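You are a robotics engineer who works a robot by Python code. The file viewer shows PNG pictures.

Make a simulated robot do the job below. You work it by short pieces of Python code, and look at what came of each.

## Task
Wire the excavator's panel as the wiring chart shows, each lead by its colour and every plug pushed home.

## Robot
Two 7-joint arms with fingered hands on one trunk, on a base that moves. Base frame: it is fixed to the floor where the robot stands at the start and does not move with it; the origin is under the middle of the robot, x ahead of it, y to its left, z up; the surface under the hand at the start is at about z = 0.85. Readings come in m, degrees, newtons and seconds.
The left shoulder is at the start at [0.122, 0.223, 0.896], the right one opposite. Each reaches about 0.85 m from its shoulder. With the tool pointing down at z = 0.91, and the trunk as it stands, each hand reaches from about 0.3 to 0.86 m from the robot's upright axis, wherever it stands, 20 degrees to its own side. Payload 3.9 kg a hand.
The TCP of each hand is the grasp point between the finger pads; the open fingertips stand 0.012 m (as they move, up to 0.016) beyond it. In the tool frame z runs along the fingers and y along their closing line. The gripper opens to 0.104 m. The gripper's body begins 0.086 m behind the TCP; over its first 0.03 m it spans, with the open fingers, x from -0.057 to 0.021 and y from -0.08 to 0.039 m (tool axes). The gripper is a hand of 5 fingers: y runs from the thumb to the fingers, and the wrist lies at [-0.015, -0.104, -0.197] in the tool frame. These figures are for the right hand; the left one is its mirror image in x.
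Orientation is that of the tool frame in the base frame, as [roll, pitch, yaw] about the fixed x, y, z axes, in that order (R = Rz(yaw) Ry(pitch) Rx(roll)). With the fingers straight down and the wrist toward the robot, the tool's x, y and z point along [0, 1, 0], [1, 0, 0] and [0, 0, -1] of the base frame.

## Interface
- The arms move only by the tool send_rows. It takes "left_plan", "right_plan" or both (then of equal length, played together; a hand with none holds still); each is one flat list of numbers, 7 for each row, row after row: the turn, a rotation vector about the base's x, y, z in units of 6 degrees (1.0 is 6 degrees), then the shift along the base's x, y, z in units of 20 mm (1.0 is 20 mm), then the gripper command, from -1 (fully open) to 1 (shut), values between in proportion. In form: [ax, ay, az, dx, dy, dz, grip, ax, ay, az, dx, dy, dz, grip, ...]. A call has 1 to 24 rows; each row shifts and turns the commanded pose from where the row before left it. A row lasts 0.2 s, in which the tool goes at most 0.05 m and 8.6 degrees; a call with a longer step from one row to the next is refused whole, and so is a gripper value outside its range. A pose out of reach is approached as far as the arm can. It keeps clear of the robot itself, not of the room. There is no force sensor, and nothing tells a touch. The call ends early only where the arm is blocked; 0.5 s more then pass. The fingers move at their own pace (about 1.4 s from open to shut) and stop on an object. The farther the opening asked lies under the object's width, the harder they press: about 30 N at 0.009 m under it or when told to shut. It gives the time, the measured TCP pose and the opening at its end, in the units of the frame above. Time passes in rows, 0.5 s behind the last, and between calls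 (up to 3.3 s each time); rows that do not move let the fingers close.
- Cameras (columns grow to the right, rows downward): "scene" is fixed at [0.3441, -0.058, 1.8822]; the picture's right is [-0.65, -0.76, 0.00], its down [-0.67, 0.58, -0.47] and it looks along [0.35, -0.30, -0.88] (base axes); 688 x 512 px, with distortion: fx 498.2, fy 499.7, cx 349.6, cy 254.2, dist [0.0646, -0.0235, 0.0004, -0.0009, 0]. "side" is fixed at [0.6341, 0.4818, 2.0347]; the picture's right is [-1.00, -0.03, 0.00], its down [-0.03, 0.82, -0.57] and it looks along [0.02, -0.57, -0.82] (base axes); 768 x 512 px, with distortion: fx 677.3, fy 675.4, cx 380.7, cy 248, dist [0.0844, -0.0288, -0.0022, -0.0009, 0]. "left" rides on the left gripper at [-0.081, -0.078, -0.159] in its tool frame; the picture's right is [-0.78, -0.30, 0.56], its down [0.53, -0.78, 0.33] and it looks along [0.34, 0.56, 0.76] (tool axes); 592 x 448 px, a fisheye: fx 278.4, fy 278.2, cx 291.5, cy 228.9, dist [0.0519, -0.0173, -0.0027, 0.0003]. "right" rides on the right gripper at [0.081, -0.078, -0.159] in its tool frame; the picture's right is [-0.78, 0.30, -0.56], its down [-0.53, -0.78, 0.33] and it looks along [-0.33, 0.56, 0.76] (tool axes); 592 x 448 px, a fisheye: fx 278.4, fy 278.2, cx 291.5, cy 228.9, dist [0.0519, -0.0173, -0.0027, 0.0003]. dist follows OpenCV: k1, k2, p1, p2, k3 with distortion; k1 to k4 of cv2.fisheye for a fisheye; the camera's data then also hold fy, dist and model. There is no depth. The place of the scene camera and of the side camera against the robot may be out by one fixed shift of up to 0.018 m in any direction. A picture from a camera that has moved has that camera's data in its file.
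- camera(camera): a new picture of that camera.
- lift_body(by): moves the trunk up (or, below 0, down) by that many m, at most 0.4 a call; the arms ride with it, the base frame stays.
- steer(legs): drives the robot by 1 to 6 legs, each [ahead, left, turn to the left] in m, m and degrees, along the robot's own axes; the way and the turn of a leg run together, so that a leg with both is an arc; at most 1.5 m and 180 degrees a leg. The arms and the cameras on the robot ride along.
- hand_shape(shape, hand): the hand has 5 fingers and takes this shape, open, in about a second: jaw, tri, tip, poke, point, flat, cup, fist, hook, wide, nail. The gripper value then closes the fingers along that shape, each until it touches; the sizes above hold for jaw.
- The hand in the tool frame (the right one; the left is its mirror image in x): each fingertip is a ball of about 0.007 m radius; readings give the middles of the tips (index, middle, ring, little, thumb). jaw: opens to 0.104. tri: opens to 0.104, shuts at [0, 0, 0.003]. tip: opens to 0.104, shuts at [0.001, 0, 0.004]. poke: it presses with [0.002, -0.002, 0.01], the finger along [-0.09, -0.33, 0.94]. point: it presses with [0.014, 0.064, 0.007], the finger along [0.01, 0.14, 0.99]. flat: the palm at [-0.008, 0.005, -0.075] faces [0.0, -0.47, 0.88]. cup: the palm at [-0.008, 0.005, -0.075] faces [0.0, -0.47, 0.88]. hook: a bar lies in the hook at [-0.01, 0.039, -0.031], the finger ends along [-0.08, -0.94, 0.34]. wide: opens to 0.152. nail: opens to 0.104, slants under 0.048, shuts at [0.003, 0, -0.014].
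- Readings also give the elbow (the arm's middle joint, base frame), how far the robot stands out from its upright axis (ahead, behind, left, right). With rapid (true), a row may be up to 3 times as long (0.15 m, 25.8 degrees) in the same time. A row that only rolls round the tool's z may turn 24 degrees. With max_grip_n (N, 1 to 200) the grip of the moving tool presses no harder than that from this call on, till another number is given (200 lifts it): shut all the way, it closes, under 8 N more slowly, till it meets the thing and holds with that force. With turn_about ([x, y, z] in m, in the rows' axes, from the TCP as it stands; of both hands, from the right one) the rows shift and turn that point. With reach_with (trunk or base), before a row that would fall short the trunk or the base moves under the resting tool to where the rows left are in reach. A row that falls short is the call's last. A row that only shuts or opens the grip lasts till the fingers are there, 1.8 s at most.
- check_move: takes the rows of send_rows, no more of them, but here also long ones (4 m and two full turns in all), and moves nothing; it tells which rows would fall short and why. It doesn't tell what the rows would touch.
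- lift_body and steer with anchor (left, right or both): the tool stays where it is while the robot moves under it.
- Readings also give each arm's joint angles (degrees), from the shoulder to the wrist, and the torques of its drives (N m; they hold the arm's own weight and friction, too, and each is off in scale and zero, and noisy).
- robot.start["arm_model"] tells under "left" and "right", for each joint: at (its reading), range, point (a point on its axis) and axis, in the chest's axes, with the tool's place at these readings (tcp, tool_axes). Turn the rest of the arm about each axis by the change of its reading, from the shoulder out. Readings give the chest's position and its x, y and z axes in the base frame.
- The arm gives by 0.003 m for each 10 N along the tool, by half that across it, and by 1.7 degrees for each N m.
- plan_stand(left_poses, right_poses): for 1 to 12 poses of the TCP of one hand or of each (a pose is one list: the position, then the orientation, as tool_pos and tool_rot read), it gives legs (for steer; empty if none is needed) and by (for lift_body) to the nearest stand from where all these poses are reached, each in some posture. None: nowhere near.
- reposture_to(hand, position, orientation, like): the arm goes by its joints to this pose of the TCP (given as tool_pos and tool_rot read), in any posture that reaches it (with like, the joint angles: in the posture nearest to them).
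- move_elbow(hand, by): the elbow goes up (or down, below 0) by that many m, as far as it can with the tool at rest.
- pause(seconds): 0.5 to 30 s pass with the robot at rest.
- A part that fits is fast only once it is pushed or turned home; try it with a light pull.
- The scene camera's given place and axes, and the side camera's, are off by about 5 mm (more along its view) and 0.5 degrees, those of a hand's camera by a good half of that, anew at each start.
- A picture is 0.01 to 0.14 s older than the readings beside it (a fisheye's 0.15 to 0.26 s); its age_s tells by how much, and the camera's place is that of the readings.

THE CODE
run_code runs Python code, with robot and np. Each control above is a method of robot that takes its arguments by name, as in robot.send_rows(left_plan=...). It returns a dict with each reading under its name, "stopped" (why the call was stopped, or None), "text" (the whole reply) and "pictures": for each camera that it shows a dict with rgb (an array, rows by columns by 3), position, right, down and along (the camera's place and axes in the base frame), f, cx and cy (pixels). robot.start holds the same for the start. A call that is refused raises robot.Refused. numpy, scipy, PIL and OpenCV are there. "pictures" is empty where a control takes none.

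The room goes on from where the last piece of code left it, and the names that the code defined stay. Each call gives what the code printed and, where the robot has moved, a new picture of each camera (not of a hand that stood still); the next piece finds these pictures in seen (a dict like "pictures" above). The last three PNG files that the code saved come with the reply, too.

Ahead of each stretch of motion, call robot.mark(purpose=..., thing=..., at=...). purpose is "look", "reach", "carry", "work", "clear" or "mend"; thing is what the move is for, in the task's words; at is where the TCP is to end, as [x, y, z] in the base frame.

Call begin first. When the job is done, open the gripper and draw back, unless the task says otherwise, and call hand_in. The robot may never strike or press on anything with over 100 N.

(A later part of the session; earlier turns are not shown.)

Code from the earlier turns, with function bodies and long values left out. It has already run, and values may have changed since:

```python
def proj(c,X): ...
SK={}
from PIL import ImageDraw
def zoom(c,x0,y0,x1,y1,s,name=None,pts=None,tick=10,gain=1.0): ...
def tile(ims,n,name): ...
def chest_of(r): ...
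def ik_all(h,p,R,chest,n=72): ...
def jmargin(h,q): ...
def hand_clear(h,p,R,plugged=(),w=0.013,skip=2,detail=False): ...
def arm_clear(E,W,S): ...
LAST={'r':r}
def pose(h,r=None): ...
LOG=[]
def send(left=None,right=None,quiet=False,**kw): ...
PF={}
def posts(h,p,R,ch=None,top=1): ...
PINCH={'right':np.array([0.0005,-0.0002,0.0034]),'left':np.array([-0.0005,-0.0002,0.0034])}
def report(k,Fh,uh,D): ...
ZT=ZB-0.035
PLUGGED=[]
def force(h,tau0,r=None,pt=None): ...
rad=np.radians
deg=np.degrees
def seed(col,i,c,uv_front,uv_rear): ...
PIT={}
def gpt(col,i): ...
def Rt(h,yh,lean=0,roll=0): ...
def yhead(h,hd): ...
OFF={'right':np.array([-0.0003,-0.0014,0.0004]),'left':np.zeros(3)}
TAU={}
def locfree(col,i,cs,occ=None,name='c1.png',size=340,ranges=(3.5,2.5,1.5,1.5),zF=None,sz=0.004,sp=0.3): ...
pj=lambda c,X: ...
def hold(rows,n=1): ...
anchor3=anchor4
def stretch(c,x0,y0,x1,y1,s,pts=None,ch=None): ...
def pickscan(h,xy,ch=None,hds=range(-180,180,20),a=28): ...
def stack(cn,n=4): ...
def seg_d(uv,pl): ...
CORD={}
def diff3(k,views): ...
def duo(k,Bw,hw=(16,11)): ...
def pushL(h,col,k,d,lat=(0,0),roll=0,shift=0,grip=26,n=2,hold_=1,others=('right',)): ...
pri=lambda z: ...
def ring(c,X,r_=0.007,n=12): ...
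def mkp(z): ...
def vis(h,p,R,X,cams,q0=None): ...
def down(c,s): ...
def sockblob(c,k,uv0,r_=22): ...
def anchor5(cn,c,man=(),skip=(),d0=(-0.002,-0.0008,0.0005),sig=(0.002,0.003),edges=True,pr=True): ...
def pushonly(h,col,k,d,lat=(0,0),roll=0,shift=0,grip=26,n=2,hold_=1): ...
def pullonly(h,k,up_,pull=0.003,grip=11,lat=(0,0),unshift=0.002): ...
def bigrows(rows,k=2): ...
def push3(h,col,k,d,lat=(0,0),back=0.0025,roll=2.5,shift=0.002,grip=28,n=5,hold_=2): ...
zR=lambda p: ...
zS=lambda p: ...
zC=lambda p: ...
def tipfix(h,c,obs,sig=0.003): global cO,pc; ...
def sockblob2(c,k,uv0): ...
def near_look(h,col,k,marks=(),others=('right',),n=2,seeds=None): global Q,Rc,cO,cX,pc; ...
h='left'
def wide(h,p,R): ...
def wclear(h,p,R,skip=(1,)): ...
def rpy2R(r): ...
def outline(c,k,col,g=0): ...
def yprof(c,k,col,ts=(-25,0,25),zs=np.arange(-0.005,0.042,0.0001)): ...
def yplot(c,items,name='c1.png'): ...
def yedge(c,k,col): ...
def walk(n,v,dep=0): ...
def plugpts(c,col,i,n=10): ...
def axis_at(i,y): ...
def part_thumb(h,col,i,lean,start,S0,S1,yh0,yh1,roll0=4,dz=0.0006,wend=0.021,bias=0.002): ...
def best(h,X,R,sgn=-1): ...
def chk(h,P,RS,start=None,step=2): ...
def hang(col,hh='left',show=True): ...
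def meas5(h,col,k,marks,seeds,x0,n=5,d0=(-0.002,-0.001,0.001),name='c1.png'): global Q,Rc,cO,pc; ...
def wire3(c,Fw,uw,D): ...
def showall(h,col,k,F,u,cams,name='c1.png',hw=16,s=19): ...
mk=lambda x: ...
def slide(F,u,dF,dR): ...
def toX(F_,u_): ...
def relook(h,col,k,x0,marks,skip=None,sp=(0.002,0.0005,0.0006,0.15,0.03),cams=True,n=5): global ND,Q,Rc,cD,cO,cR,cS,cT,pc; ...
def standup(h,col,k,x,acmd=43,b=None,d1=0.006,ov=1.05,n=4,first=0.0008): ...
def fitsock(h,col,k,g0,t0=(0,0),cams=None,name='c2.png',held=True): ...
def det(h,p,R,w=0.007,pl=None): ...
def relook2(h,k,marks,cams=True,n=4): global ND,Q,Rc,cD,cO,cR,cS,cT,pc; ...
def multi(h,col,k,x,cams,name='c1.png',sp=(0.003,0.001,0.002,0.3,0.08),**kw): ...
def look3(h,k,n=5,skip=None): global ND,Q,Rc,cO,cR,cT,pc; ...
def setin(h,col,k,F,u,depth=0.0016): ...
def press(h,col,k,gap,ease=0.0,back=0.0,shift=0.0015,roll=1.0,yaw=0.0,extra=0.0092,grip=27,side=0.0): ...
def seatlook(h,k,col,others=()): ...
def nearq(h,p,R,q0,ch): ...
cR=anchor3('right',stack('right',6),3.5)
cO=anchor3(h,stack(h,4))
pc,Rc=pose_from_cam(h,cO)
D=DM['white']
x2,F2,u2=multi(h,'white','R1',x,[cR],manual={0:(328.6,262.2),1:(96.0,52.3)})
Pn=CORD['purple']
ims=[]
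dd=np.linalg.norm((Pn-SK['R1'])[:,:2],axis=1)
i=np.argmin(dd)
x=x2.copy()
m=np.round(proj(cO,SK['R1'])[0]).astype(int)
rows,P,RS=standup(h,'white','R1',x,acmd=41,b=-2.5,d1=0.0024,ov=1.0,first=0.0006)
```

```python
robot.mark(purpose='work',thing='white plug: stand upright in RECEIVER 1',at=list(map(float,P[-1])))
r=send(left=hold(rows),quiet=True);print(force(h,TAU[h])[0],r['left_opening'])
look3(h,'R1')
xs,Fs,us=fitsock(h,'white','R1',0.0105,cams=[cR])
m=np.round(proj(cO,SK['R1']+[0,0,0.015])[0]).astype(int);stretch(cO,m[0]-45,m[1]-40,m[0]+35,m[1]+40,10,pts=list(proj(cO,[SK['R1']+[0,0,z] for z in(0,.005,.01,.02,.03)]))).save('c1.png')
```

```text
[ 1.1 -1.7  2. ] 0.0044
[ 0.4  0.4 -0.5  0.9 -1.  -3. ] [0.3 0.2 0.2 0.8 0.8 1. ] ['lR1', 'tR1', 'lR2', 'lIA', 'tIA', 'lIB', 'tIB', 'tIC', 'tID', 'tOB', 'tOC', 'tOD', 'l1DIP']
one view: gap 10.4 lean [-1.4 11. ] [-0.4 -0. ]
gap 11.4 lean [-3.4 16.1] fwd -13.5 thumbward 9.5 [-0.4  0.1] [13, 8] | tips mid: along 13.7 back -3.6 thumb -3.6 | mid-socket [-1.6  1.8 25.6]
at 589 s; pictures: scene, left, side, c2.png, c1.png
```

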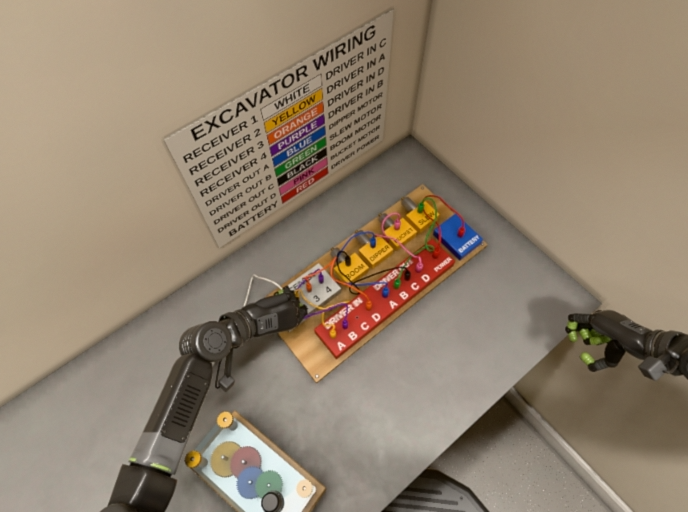

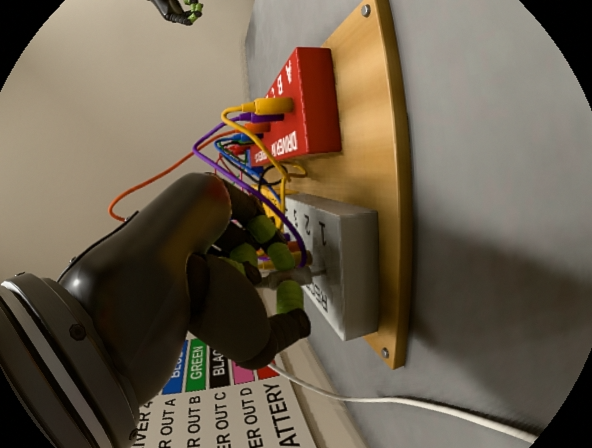

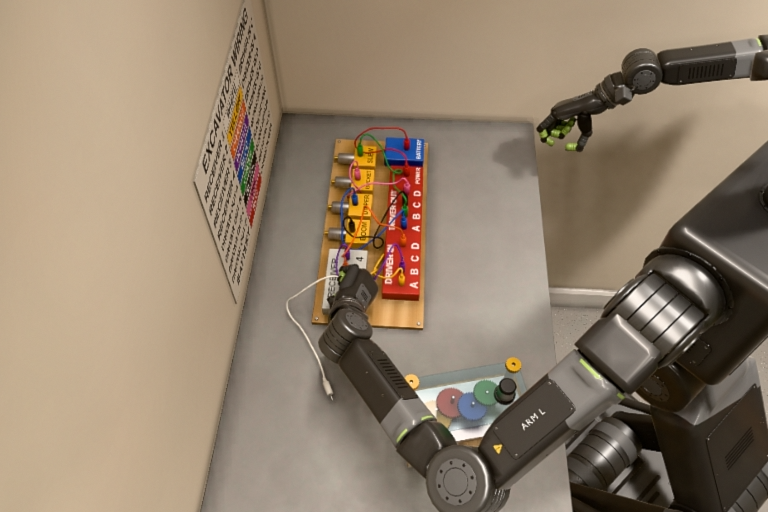

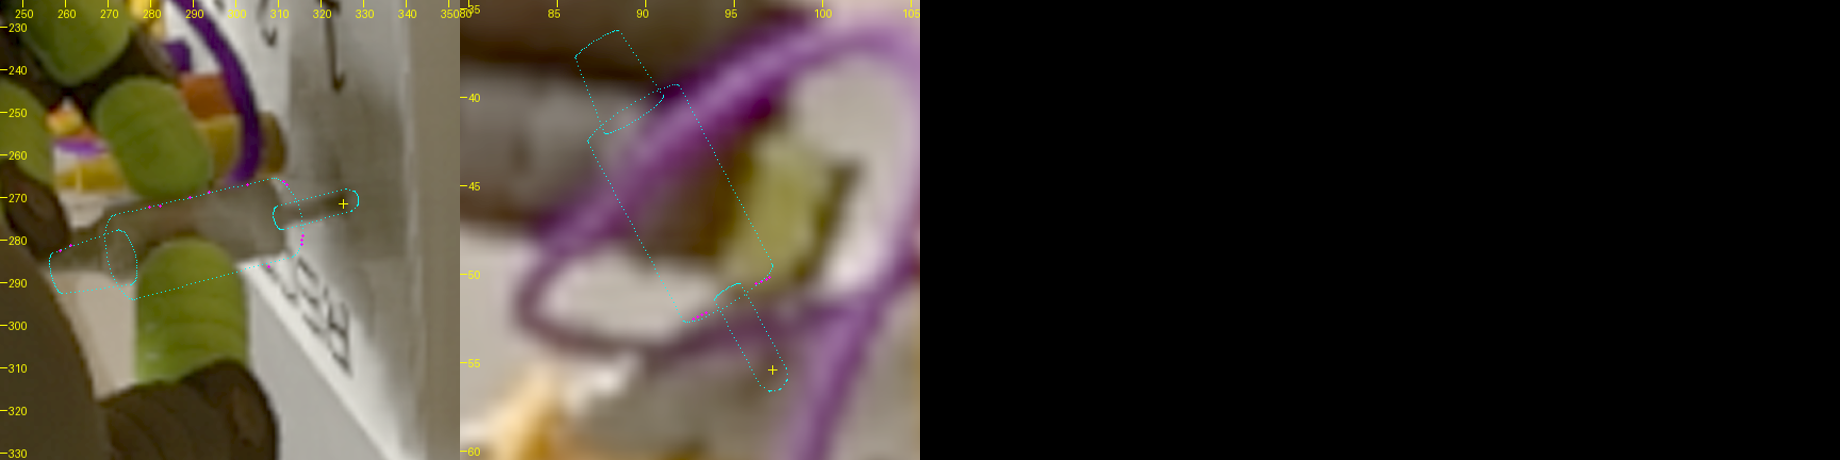

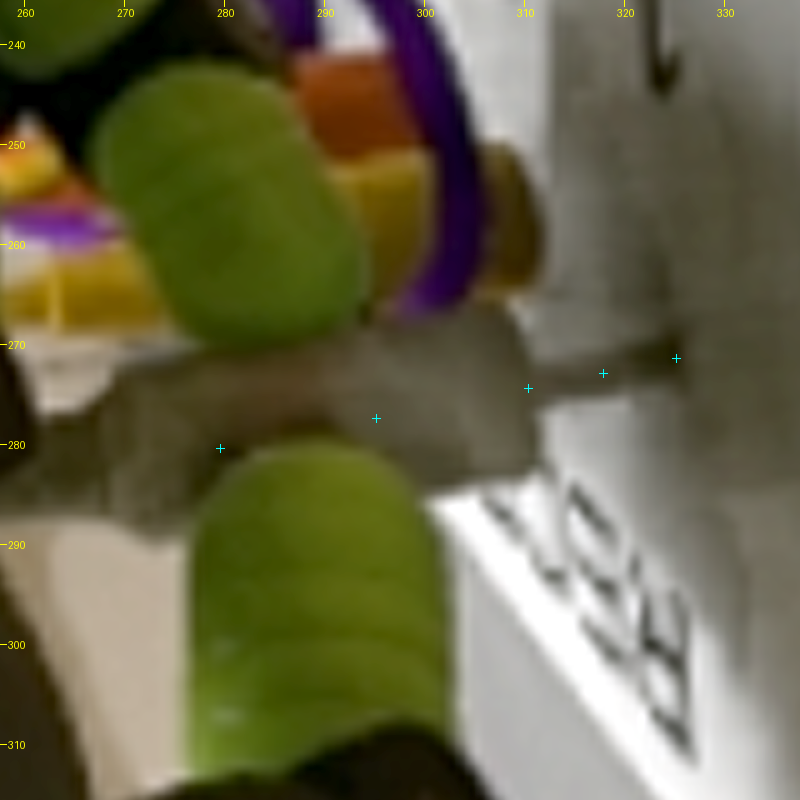

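```python
for l,rr,kw,r_ in LOG[-75:]:
    if l is None: continue
    L=np.array(l).reshape(-1,7)
    print('%.0f'%r_['time'] if 'time' in r_ else '',len(L),kw,'op',r_['left_opening'],np.round(r_['left_tool_pos'],3) if 'left_tool_pos' in r_ else '',r_['left_fingertips'][0],r_['left_fingertips'][4],'dz %.1f'%(L[:,5].sum()*20))
```

```text
.0022, 0.0229, -0.0141] [-0.0023, -0.0245, -0.0152] dz 71.6
 14 {'max_grip_n': 20} op 0.0771 [ 0.524 -0.131  0.884] [0.0003, 0.046, 0.0038] [0.0, -0.0473, 0.0029] dz -133.1
 11 {} op 0.0207 [ 0.518 -0.099  0.845] [-0.004, 0.014, -0.0146] [-0.0029, -0.0156, -0.0169] dz -42.2
 2 {'max_grip_n': 5} op 0.0108 [ 0.518 -0.099  0.845] [-0.003, 0.0102, -0.0142] [-0.003, -0.0138, -0.0158] dz 0.0
 3 {} op 0.0093 [ 0.519 -0.099  0.868] [-0.003, 0.0113, -0.0129] [-0.0019, -0.0131, -0.0149] dz 25.0
 15 {'max_grip_n': 9} op 0.0073 [ 0.476 -0.295  1.208] [-0.0036, 0.01, -0.0126] [-0.003, -0.0147, -0.0152] dz 340.9
 15 {'max_grip_n': 9} op 0.0075 [ 0.474 -0.364  1.205] [-0.003, 0.0093, -0.0129] [-0.003, -0.0147, -0.0152] dz -3.6
 14 {} op 0.0067 [ 0.629 -0.422  0.948] [-0.003, 0.0093, -0.0129] [-0.0035, -0.0131, -0.0156] dz -257.4
 5 {} op 0.0068 [ 0.63 -0.42  0.91] [-0.003, 0.0093, -0.0129] [-0.0023, -0.0129, -0.015] dz -37.4
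 8 {} op 0.0068 [ 0.626 -0.424  0.902] [-0.0046, 0.0091, -0.013] [-0.0008, -0.012, -0.0145] dz -11.5
 3 {'max_grip_n': 26} op 0.0057 [ 0.625 -0.426  0.901] [-0.0016, 0.0094, -0.0129] [-0.0008, -0.012, -0.0145] dz -1.0
 7 {'max_grip_n': 29} op 0.0056 [ 0.622 -0.428  0.894] [-0.0036, 0.0101, -0.0118] [0.0007, -0.0121, -0.0161] dz -16.4
 3 {'max_grip_n': 11} op 0.0056 [ 0.622 -0.428  0.896] [-0.0044, 0.0102, -0.0119] [-0.001, -0.0128, -0.0146] dz 14.5
 1 {} op 0.0055 [ 0.622 -0.427  0.898] [-0.0035, 0.0095, -0.0122] [-0.0031, -0.0136, -0.0149] dz 2.0
 6 {} op 0.0189 [ 0.584 -0.424  0.963] [-0.0037, 0.0159, -0.0138] [-0.002, -0.0189, -0.0158] dz 64.0
 11 {'max_grip_n': 20} op 0.0225 [ 0.541 -0.366  0.872] [-0.0032, 0.0177, -0.013] [-0.0017, -0.0196, -0.0156] dz -89.7
 4 {} op 0.0225 [ 0.544 -0.367  0.851] [-0.0032, 0.0177, -0.013] [-0.0017, -0.0196, -0.0156] dz -23.0
 2 {'max_grip_n': 5} op 0.0103 [ 0.545 -0.366  0.85 ] [-0.0035, 0.0118, -0.0142] [-0.0028, -0.0146, -0.016] dz 0.0
 3 {} op 0.0084 [ 0.54  -0.366  0.874] [-0.0031, 0.0108, -0.0132] [-0.003, -0.0136, -0.0151] dz 25.0
 13 {'max_grip_n': 9} op 0.0084 [ 0.731 -0.359  0.995] [-0.004, 0.0095, -0.0136] [-0.003, -0.0136, -0.0151] dz 120.8
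 8 {} op 0.0084 [ 0.745 -0.358  0.904] [-0.004, 0.0095, -0.0136] [-0.0019, -0.0138, -0.0151] dz -89.6
 8 {} op 0.0072 [ 0.739 -0.357  0.897] [-0.003, 0.0099, -0.0133] [-0.0016, -0.0128, -0.0163] dz -10.1
 3 {'max_grip_n': 28} op 0.0057 [ 0.737 -0.359  0.896] [-0.003, 0.0099, -0.0133] [-0.0017, -0.0121, -0.0157] dz -0.8
 7 {'max_grip_n': 29} op 0.0056 [ 0.734 -0.357  0.888] [-0.0028, 0.0103, -0.012] [0.0004, -0.0103, -0.0156] dz -16.7
 3 {'max_grip_n': 11} op 0.0051 [ 0.736 -0.358  0.891] [-0.0028, 0.0103, -0.012] [-0.0015, -0.0119, -0.0152] dz 14.5
 6 {} op 0.0209 [ 0.68  -0.361  0.982] [-0.002, 0.0171, -0.0143] [-0.0015, -0.0179, -0.0149] dz 91.0
 10 {'max_grip_n': 20} op 0.0215 [ 0.619 -0.37   0.898] [-0.003, 0.0183, -0.0148] [-0.0015, -0.0184, -0.0159] dz -85.1
 4 {} op 0.0215 [ 0.627 -0.378  0.898] [-0.003, 0.0183, -0.0148] [-0.0015, -0.0184, -0.0159] dz 0.0
 3 {'max_grip_n': 24} op 0.0105 [ 0.627 -0.378  0.899] [-0.0037, 0.0098, -0.0147] [-0.0032, -0.0133, -0.0164] dz 0.0
 7 {'max_grip_n': 29} op 0.0064 [ 0.626 -0.375  0.894] [-0.0027, 0.0091, -0.0136] [0.0, -0.0124, -0.0163] dz -12.9
 3 {'max_grip_n': 11} op 0.0063 [ 0.623 -0.376  0.895] [-0.0059, 0.0105, -0.0128] [-0.0011, -0.0136, -0.0157] dz 11.5
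 6 {'max_grip_n': 20} op 0.0211 [ 0.604 -0.343  0.976] [-0.0032, 0.0182, -0.0143] [-0.0027, -0.0184, -0.0147] dz 80.9
 23 {'max_grip_n': 20} op 0.0791 [ 0.881 -0.182  0.889] [0.0, 0.0458, 0.0043] [-0.0003, -0.047, 0.0022] dz -89.4
 11 {} op 0.0226 [ 0.86  -0.212  0.845] [-0.0015, 0.0193, -0.014] [-0.0036, -0.0196, -0.0147] dz -44.1
 1 {} op 0.0227 [ 0.861 -0.212  0.844] [-0.0018, 0.0185, -0.0133] [-0.0026, -0.0182, -0.0164] dz -1.3
 2 {'max_grip_n': 5} op 0.0087 [ 0.861 -0.212  0.845] [-0.0024, 0.0108, -0.0136] [-0.0024, -0.014, -0.0151] dz 0.0
 3 {} op 0.0065 [ 0.861 -0.211  0.869] [-0.0028, 0.0095, -0.0126] [-0.0021, -0.0134, -0.0157] dz 26.0
 14 {'max_grip_n': 9} op 0.006 [ 0.795 -0.152  1.248] [-0.0039, 0.0095, -0.0133] [-0.0021, -0.0134, -0.0157] dz 378.7
 18 {} op 0.005 [ 0.454 -0.221  1.189] [-0.0039, 0.0095, -0.0133] [-0.0021, -0.0134, -0.0157] dz -58.9
 14 {} op 0.0052 [ 0.7   -0.246  0.992] [-0.0039, 0.0095, -0.0133] [-0.0031, -0.0124, -0.0149] dz -197.3
 9 {} op 0.0048 [ 0.748 -0.243  0.92 ] [-0.0039, 0.0095, -0.0133] [-0.0019, -0.0131, -0.0158] dz -72.1
 3 {} op 0.0047 [ 0.749 -0.243  0.907] [-0.0039, 0.008, -0.0128] [-0.0018, -0.0119, -0.0148] dz -13.8
 4 {} op 0.0047 [ 0.752 -0.242  0.903] [-0.0039, 0.008, -0.0128] [-0.0023, -0.0128, -0.0154] dz -3.9
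 5 {} op 0.0038 [ 0.742 -0.248  0.9  ] [-0.0028, 0.0083, -0.0134] [0.0002, -0.0119, -0.0147] dz -2.2
 8 {'max_grip_n': 27} op 0.0032 [ 0.739 -0.249  0.891] [-0.0028, 0.0083, -0.0134] [0.0009, -0.0111, -0.0153] dz -19.5
 3 {'max_grip_n': 11} op 0.0027 [ 0.738 -0.249  0.891] [-0.0034, 0.0092, -0.0115] [-0.0012, -0.0117, -0.014] dz 12.5
 6 {'max_grip_n': 20} op 0.0183 [ 0.703 -0.252  0.972] [-0.0026, 0.0158, -0.014] [-0.0032, -0.0176, -0.0151] dz 78.0
 12 {} op 0.0211 [ 0.559 -0.2    0.871] [-0.0026, 0.0183, -0.0136] [-0.0032, -0.0187, -0.0146] dz -98.4
 4 {} op 0.0211 [ 0.556 -0.204  0.847] [-0.0026, 0.0183, -0.0136] [-0.0032, -0.0187, -0.0146] dz -28.8
 2 {'max_grip_n': 5} op 0.0095 [ 0.556 -0.206  0.844] [-0.0035, 0.0096, -0.0141] [-0.0029, -0.0139, -0.0156] dz 0.0
 11 {} op 0.0204 [ 0.507 -0.205  0.844] [-0.0031, 0.0171, -0.0146] [-0.0035, -0.0185, -0.015] dz 0.3
 2 {} op 0.0208 [ 0.508 -0.206  0.844] [-0.0031, 0.0171, -0.0146] [-0.0035, -0.0185, -0.015] dz -3.0
 2 {'max_grip_n': 5} op 0.0104 [ 0.509 -0.206  0.844] [-0.0032, 0.0111, -0.0135] [-0.0038, -0.014, -0.0148] dz 0.0
 3 {} op 0.0073 [ 0.509 -0.206  0.866] [-0.0032, 0.0102, -0.0131] [-0.0033, -0.0131, -0.015] dz 26.0
 19 {'max_grip_n': 8} op 0.006 [ 0.636 -0.341  0.986] [-0.0025, 0.0085, -0.0132] [-0.0033, -0.0131, -0.015] dz 121.4
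 7 {} op 0.006 [ 0.639 -0.329  0.914] [-0.0025, 0.0085, -0.0132] [-0.0033, -0.0131, -0.015] dz -73.8
 4 {} op 0.0065 [ 0.636 -0.328  0.904] [-0.0041, 0.0086, -0.0142] [-0.0033, -0.0131, -0.015] dz -10.6
 5 {} op 0.0056 [ 0.625 -0.326  0.904] [-0.0026, 0.0093, -0.0133] [-0.0026, -0.0119, -0.0155] dz -1.2
 8 {'max_grip_n': 27} op 0.0051 [ 0.627 -0.326  0.892] [-0.0028, 0.0107, -0.0139] [-0.0009, -0.0108, -0.0155] dz -19.3
 3 {'max_grip_n': 11} op 0.0048 [ 0.626 -0.326  0.895] [-0.0119, 0.0073, -0.0141] [-0.0034, -0.0119, -0.0141] dz 10.8
 5 {'max_grip_n': 20} op 0.0166 [ 0.591 -0.312  0.966] [-0.0036, 0.0162, -0.0133] [-0.0032, -0.0162, -0.0147] dz 70.7
 17 {} op 0.0759 [ 0.777 -0.005  0.883] [-0.0001, 0.0459, 0.004] [-0.0003, -0.0472, 0.0031] dz -80.6
 11 {} op 0.0243 [0.751 0.011 0.844] [-0.0022, 0.0174, -0.0133] [-0.0033, -0.0203, -0.0146] dz -41.7
 1 {} op 0.0238 [0.751 0.012 0.844] [-0.0011, 0.0189, -0.0133] [-0.0032, -0.0193, -0.0147] dz -0.6
 2 {'max_grip_n': 5} op 0.022 [0.751 0.013 0.843] [-0.0029, 0.0175, -0.0139] [-0.0026, -0.0176, -0.0156] dz 0.0
 2 {} op 0.0216 [0.751 0.012 0.845] [-0.0029, 0.0175, -0.0139] [-0.0023, -0.0184, -0.0164] dz 1.3
 2 {'max_grip_n': 7} op 0.0214 [0.75  0.012 0.845] [-0.001, 0.0178, -0.0132] [-0.0021, -0.0183, -0.015] dz 0.9
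 1 {'max_grip_n': 5} op 0.0251 [0.75  0.012 0.845] [-0.0019, 0.0201, -0.0139] [-0.0026, -0.0197, -0.0146] dz 0.0
 2 {'max_grip_n': 5} op 0.0105 [0.75  0.012 0.845] [-0.0029, 0.0097, -0.0135] [-0.0018, -0.0154, -0.0151] dz 0.0
 3 {} op 0.0071 [0.751 0.014 0.87 ] [-0.0038, 0.0098, -0.0144] [-0.0025, -0.0124, -0.015] dz 26.0
 17 {'max_grip_n': 8} op 0.0053 [ 0.76  -0.177  0.955] [-0.0038, 0.0079, -0.0127] [-0.0015, -0.0129, -0.0153] dz 83.8
 5 {'max_grip_n': 8} op 0.0053 [ 0.745 -0.202  0.914] [-0.0038, 0.0079, -0.0127] [-0.0046, -0.0122, -0.0149] dz -39.5
 4 {} op 0.0053 [ 0.744 -0.203  0.907] [-0.0038, 0.0079, -0.0127] [-0.0026, -0.0125, -0.0154] dz -7.9
 5 {} op 0.0044 [ 0.739 -0.2    0.905] [-0.0038, 0.0079, -0.0127] [-0.0021, -0.0132, -0.0147] dz -1.8
at 589 s; pictures: none, as the robot has not moved
```

```python
for l,rr,kw,r_ in LOG[-60:]:
    if l is not None and kw.get('max_grip_n')==27:
        L=np.array(l).reshape(-1,7);print(np.round(L[:,3:6]*20,2).tolist(),np.round(L[:,:3].sum(0)*6,1),r_['left_tool_rot'])
tt=np.array(LAST['r'][h+'_fingertips'])+OFF[h]
for nm,(p_,R_) in (('cam',(pc,Rc)),('read',pose(h))):
    Y=R_[:,1]*[1,1,0];Y/=np.linalg.norm(Y);bk=np.array([Y[1],-Y[0],0]);e=p_+R_@np.array([-0.0028,-0.0024,-0.0136])-SK['R1'];print(nm,np.round(e*1000,1),'back %.1f thumb %.1f'%(1000*e@bk,-1000*e@Y))
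tp=pc+tt@Rc.T
im=zoom(cR,84,34,110,60,28,gain=1.6);d=ImageDraw.Draw(im)
for ps,cl in((ring(cR,tp[0],0.007,30)+ring(cR,tp[4],0.0075,30),(255,0,255)),(proj(cR,[SK['R1']+[0,0,z] for z in (0,.005,.01,.02,.03)]),(0,255,255))):
    for p in ps: X=(p[0]-84+.5)*28;Y_=(p[1]-34+.5)*28;d.ellipse([X-2,Y_-2,X+2,Y_+2],fill=cl)
im.save('c1.png')
```

```text
[[-1.8, -0.58, -1.0], [-0.63, -0.09, -3.69], [-0.63, -0.09, -3.69], [-0.63, -0.09, -3.69], [-0.57, -0.04, -3.69], [-0.26, 0.27, -3.69], [0.0, 0.0, 0.0], [0.0, 0.0, 0.0]] [-0.7 -0.7  4. ] [174.1, -46.9, 52.5]
[[2.97, -0.45, -1.0], [-0.04, 0.28, -3.65], [-0.04, 0.28, -3.65], [-0.04, 0.28, -3.65], [-0.02, 0.28, -3.65], [0.04, 0.27, -3.65], [0.0, 0.0, 0.0], [0.0, 0.0, 0.0]] [-1.   0.2 -0. ] [174.2, -48.9, -4.3]
cam [-2.4  1.2 25.8] back 2.6 thumb -0.7
read [-0.3  0.7 25.6] back 0.7 thumb 0.2
at 589 s; pictures: c1.png
```

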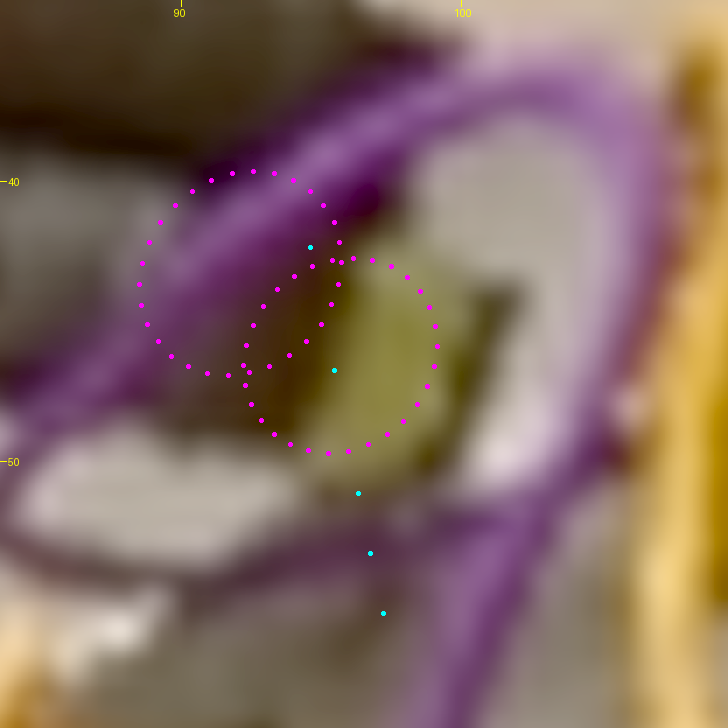

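```python
press(h,'white','R1',0.0102,ease=0.0012,back=0.001,shift=0.0015,roll=1)
look3(h,'R1')
def vlook(k,name='c1.png',s=10,c=None):
    c=c or cO;m=np.round(proj(c,SK[k]+[0,0,0.015])[0]).astype(int);stretch(c,m[0]-45,m[1]-45,m[0]+40,m[1]+40,s,pts=list(proj(c,[SK[k]+[0,0,z] for z in(0,.005,.01,.02,.03)]))).save(name)
vlook('R1')
e=pc+Rc@np.array([-0.0028,-0.0024,-0.0136])-SK['R1'];print(np.round(e*1000,1))
zoom(cR,80,30,116,66,22,gain=1.6).save('c2.png')
```

```text
force [ 3.4 -1.4 13.8] opening 0.0037 tips [-0.0038, 0.0079, -0.0127] [-0.0006, -0.0122, -0.0154] None moved [ -1.    2.2 -12.9]
[-1.4  0.5  0.  -0.4 -1.4 -1.4] [0.4 0.4 0.2 0.9 1.  1.3] ['lR1', 'lIA', 'tIA', 'lIB', 'tIB', 'tIC', 'tID', 'tOA', 'l0BOOM', 'l0DIP']
(with 268 edges) [-3.5  3.2 13.5]
at 591 s; pictures: scene, left, side, c1.png, c2.png
```

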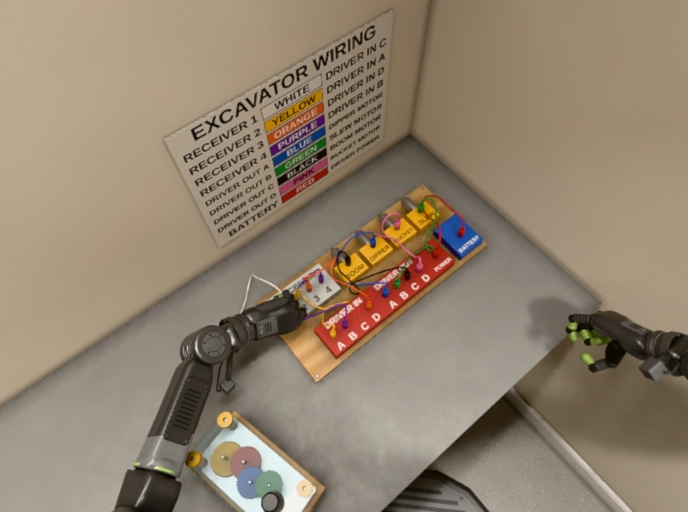

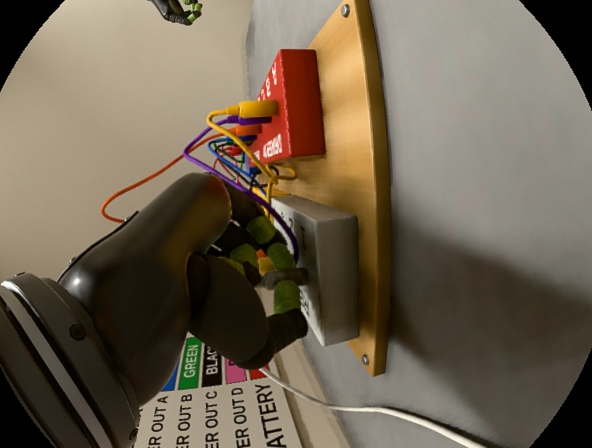

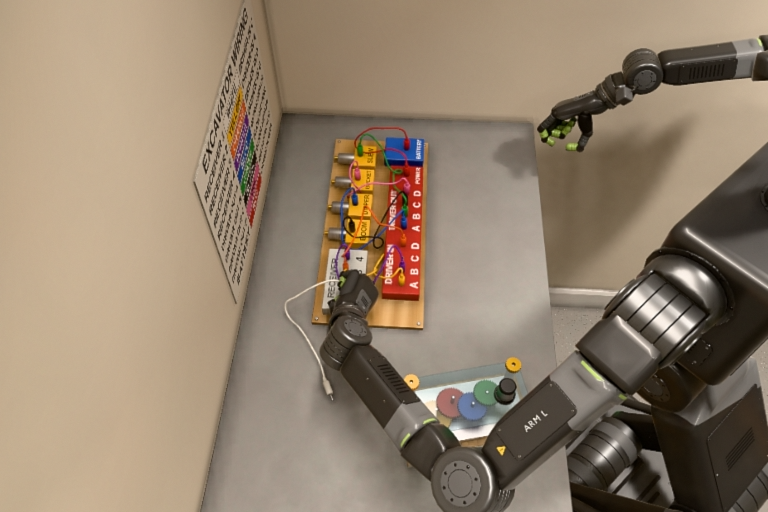

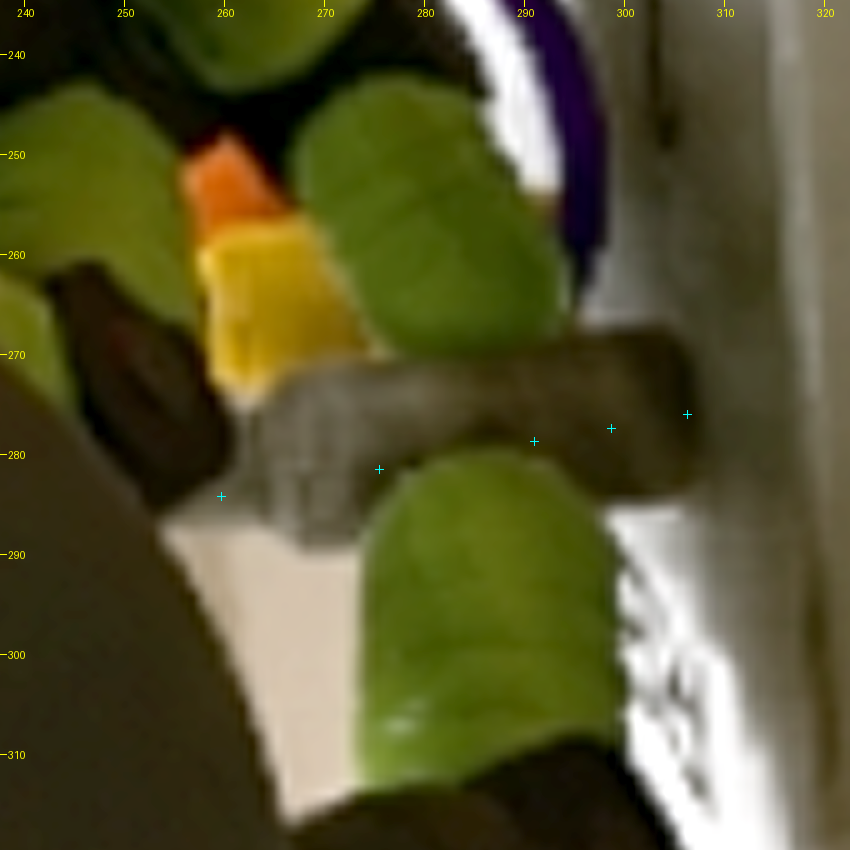

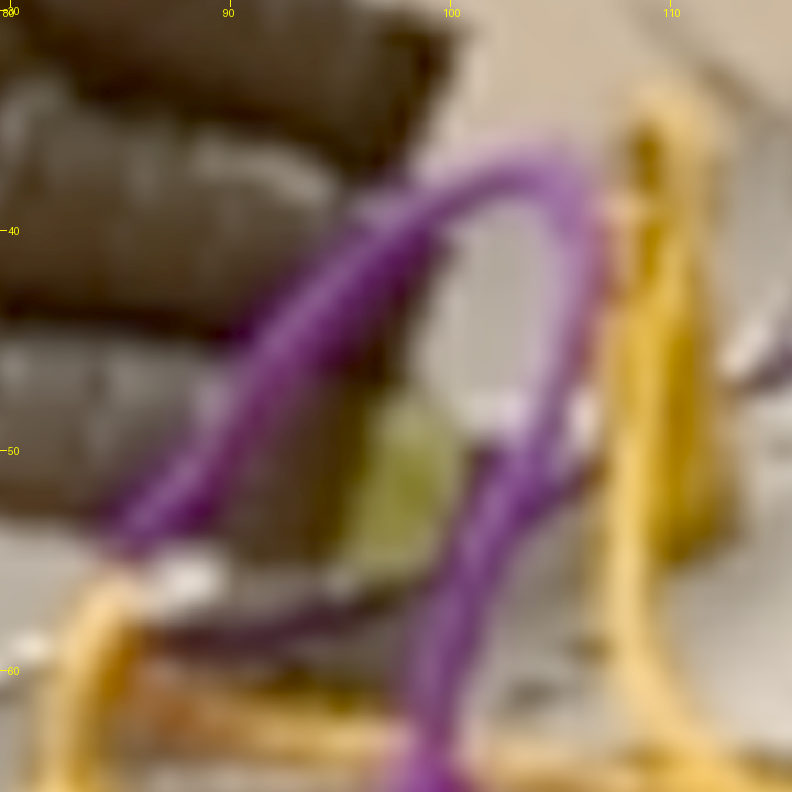

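```python
PLUGGED.append('R1')
Y=Rc[:,1]*[1,1,0];Y/=np.linalg.norm(Y);bk=np.array([Y[1],-Y[0],0])
pullonly(h,'R1',0.008,lat=(-bk*0.001)[:2])
look3(h,'R1');vlook('R1')
print(LAST['r']['left_opening'])
```

```text
pull [2.8 0.4 0.3] [-0.7 -0.2  2. ]
(with 130 edges) [-1.6  0.2 -0.4  0.8  0.4 -2.8] [0.3 0.3 0.2 0.9 1.1 1.2] ['lIA', 'tIA', 'lIB', 'tIB', 'tIC', 'tID', 'tOC', 'tOD']
(with 267 edges) 0.003
at 592 s; pictures: scene, side, c1.png
```

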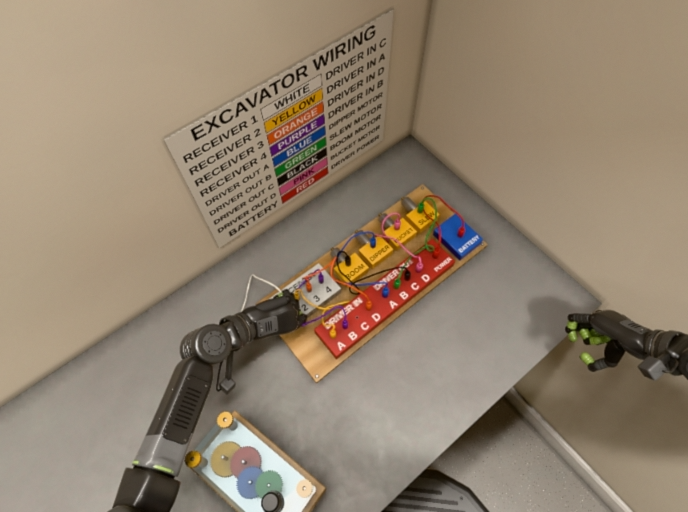

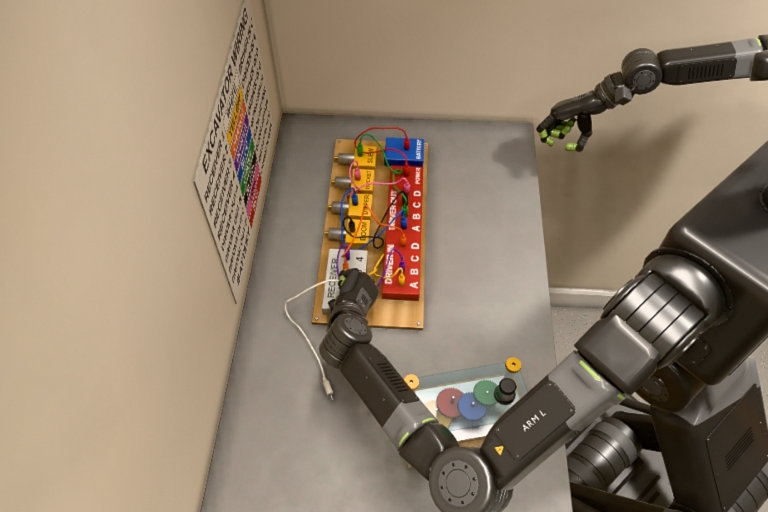

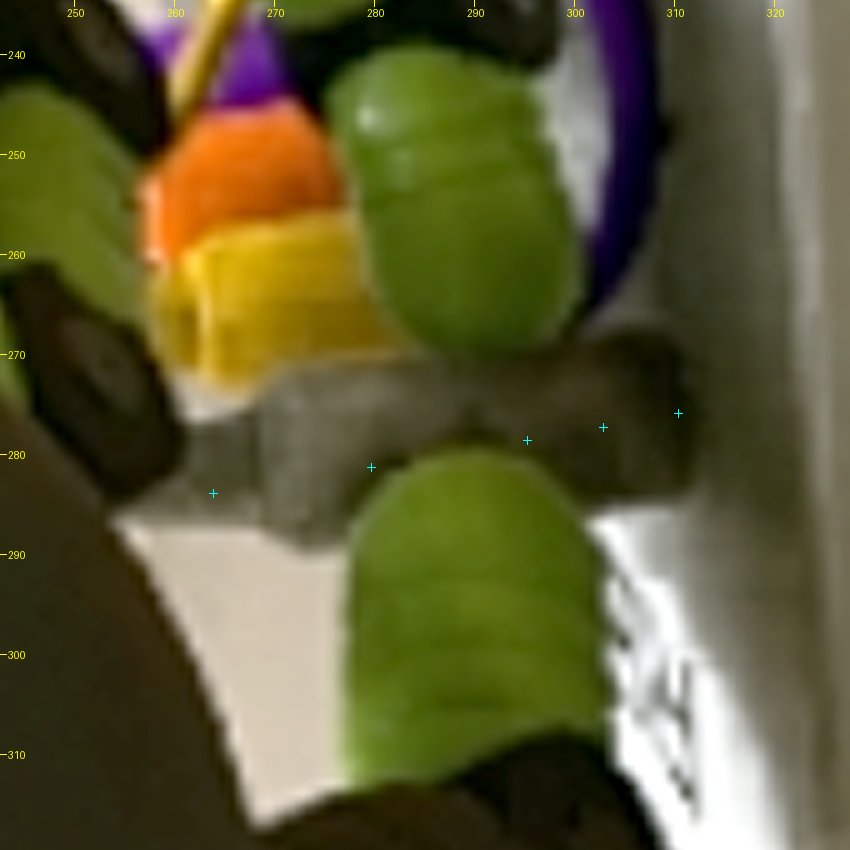

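```python
cD=anchor3('side',stack('side',5));cS=anchor3('scene',stack('scene',5))
g=np.array([0.745,0.0,ZT+0.006])
ims=[]
for c,hw in ((cD,28),(cS,28),(cR,22)):
    m=np.round(proj(c,g)[0]).astype(int);print(m);ims.append(zoom(c,m[0]-hw,m[1]-hw,m[0]+hw,m[1]+hw,300//hw,gain=1.2))
tile(ims,3,'c1.png')
```

```text
[329 395]
[208 365]
[36 73]
at 592 s; pictures: c1.png
```

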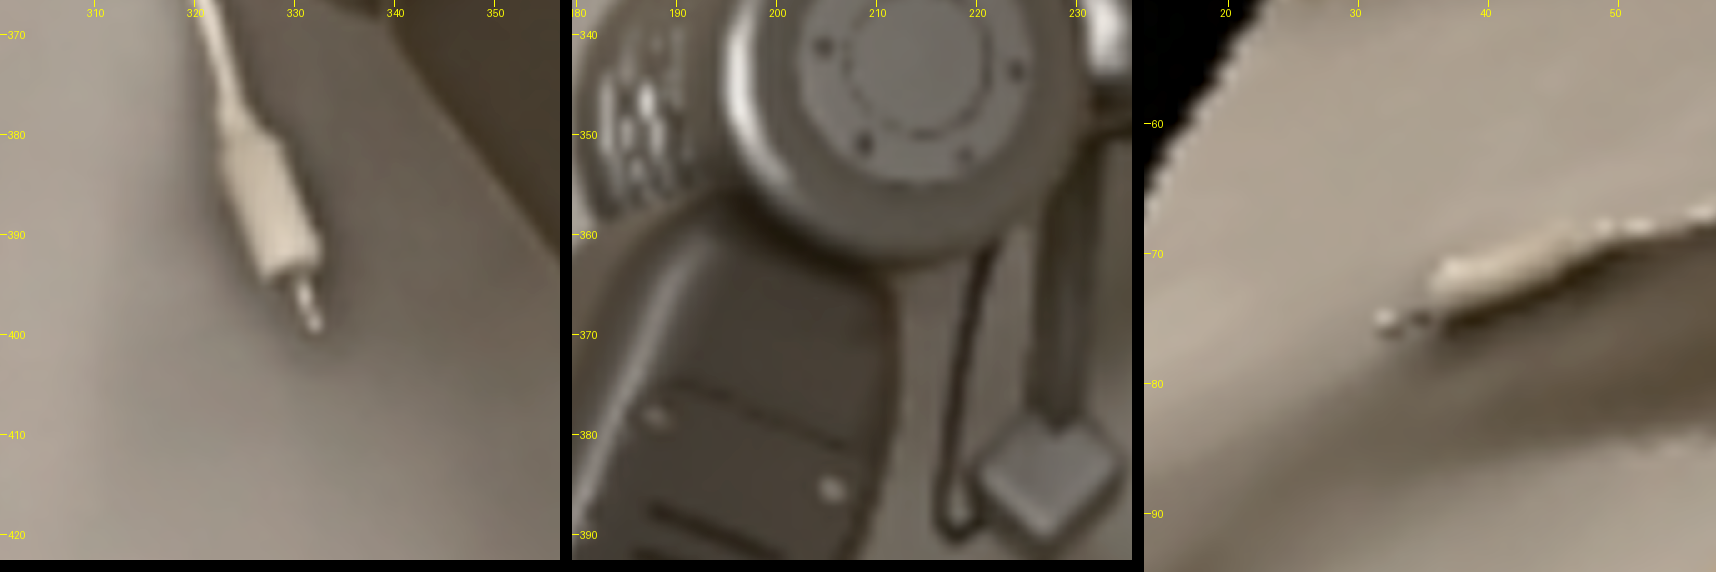

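```python
seed('white',0,cD,(329.8,392.9),(325.3,381.2));PIT['white',0]=0
locfree('white',0,[cD,cR],sz=0.0005,sp=0.03,size=460,ranges=(1.5,1.2))
G=gpt('white',0);hd=PF['white',0][1];print(G,deg(hd),yhead(h,hd))
pickscan(h,G[:2],hds=range(80,170,10),a=27)
```

```text
white 0 [ 0.7441 -0.0039  0.857 ] 114.31373689903461
white 0 [ 0.7443 -0.0037  0.8582] [114.3   1.4] moved [0.1 0.2 1.3] [47, 42] rms 0.69 pin over table 5.7
[ 0.7508 -0.0183  0.8579] 114.27284216611612 204.2728421661161
left [ 0.7508 -0.0183] 80:19+ 90:13+ 160:20-
at 592 s; pictures: c1.png
```

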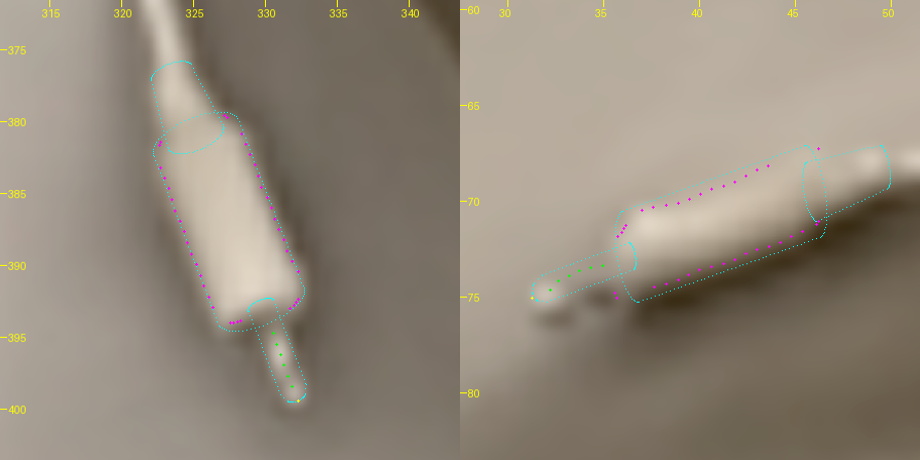

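```python
ch=chest_of(LAST['r']);print(ch)
PF['white',0][0][2]=ZT+D['R'];PIT['white',0]=0;G=gpt('white',0)
for dy in (-25,-15,0,15,30,45):
    R=Rt(h,yhead(h,hd)+dy,27);p=G-R@PINCH[h];print('dyaw',dy,hand_clear(h,p,R,PLUGGED,0.023,2,True))
    try: posts(h,p,R)
    except Exception as e: print('  none')
```

```text
(array([ 0.1136, -0.0795,  1.252 ]), array([[ 0.6963,  0.7177,  0.0027],
       [-0.7177,  0.6963, -0.0022],
       [-0.0035, -0.0004,  1.    ]]))
dyaw -25 {'table': (1.9, 6), 'back': (21.4, 31)}
   [  74.   35. -133.   24.  132. -103. -145.] margin 12 clear 95 [ 0.6086 -0.0146  1.1594]
   [ 74.  18. 133.  24.  42. 102.  17.] margin 13 clear 100 [ 0.5861 -0.0768  1.1507]
dyaw -15 {'table': (1.9, 6), 'back': (6.1, 31)}
  none
dyaw 0 {'table': (1.9, 6), 'back': (-10.1, 31)}
  none
dyaw 15 {'table': (1.9, 6), 'back': (-17.0, 31)}
  none
dyaw 30 {'table': (1.9, 6), 'back': (-14.3, 31)}
  none
dyaw 45 {'table': (1.9, 6), 'back': (-2.0, 31)}
   [ 58.  51. -84.  21. 134. -96. -95.] margin 19 clear 79 [0.6056 0.0806 1.1363]
   [ 58.  51. -84.  21. -46.  96.  85.] margin 19 clear 79 [0.6056 0.0806 1.1363]
at 592 s; pictures: none, as the robot has not moved
```

```python
def best(h,p,R,sgn=-1,ch=None,q0=None):
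    o=ik_all(h,p,R,ch or chest_of(LAST['r']))
    if o is None: return None
    q,E,W,S=o;m=jmargin(h,q);c=arm_clear(E,W,S)*1000;sc=np.where(np.sign(q[:,5])==sgn,np.minimum(m,c/2),-999);i=np.argmax(sc)
    return np.round(deg(q[i])).astype(int).tolist(),round(m[i]),round(c[i])
for a_ in (20,15,10,5,0):
    for dy in (0,10,20):
        R=Rt(h,yhead(h,hd)+dy,a_);p=G-R@PINCH[h];print(a_,dy,hand_clear(h,p,R,PLUGGED,0.023,2,True),best(h,p,R))
print()
for xy,hd_ in (((0.71,-0.03),150),((0.71,-0.04),165),((0.70,-0.05),180),((0.72,-0.04),170)):
    R=Rt(h,yhead(h,rad(hd_)),27);p=np.r_[xy,G[2]]-R@PINCH[h];print(xy,hd_,hand_clear(h,p,R,PLUGGED,0.023,2,True),best(h,p,R))
```

```text
20 0 {'table': (2.4, 6), 'back': (-1.6, 31)} ([71, 41, -127, 19, 146, -102, -134], 13, 77)
20 10 {'table': (2.4, 6), 'back': (-4.3, 31)} ([70, 43, -123, 19, 148, -100, -127], 15, 75)
20 20 {'table': (2.4, 6), 'back': (-3.1, 31)} ([68, 48, -112, 23, 144, -97, -117], 18, 76)
15 0 {'table': (2.7, 6), 'back': (4.8, 31)} ([74, 48, -123, 31, 143, -95, -133], 20, 80)
15 10 {'table': (2.7, 6), 'back': (4.3, 31)} ([71, 51, -112, 32, 139, -93, -124], 22, 80)
15 20 {'table': (2.7, 6), 'back': (7.4, 31)} ([69, 55, -106, 35, 140, -90, -116], 24, 83)
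10 0 {'table': (3.0, 6), 'back': (11.4, 31)} ([75, 53, -118, 38, 140, -91, -133], 24, 85)
10 10 {'table': (3.0, 6), 'back': (13.1, 31)} ([70, 56, -105, 40, 136, -89, -124], 26, 88)
10 20 {'table': (3.0, 6), 'back': (18.3, 31)} ([63, 60, -91, 43, 131, -86, -114], 29, 94)
5 0 {'table': (3.2, 6), 'back': (18.1, 31)} ([73, 57, -112, 43, 137, -87, -134], 27, 91)
5 10 {'table': (3.2, 6), 'back': (22.2, 31)} ([67, 61, -98, 46, 133, -85, -124], 30, 96)
5 20 {'table': (3.2, 6), 'back': (29.5, 31)} ([61, 64, -89, 50, 131, -81, -116], 33, 103)
0 0 {'table': (3.3, 6), 'back': (25.0, 31)} ([67, 61, -97, 48, 130, -86, -134], 29, 98)
0 10 {'table': (3.3, 6)} ([61, 64, -88, 51, 129, -82, -125], 33, 105)
0 20 {'table': (3.3, 6)} ([53, 67, -77, 55, 127, -78, -116], 37, 105)

(0.71, -0.03) 150 {'table': (1.9, 6), 'back': (29.9, 31)} ([59, 59, -88, 45, 133, -89, -92], 26, 90)
(0.71, -0.04) 165 {'table': (1.9, 6)} ([46, 64, -67, 52, 129, -82, -78], 33, 78)
(0.7, -0.05) 180 {'table': (1.9, 6)} ([26, 68, -45, 65, 126, -70, -63], 38, 71)
(0.72, -0.04) 170 {'table': (1.9, 6)} ([42, 63, -60, 51, 127, -81, -75], 34, 73)
at 592 s; pictures: none, as the robot has not moved
```

```python
zoom(cD,270,255,370,405,5,gain=1.1).save('c1.png')
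zoom(cS,215,250,325,340,7,gain=1.1).save('c2.png')
zoom(cR,20,5,140,90,8,gain=1.1).save('c3.png')
```

```text
at 592 s; pictures: c1.png, c2.png, c3.png
```

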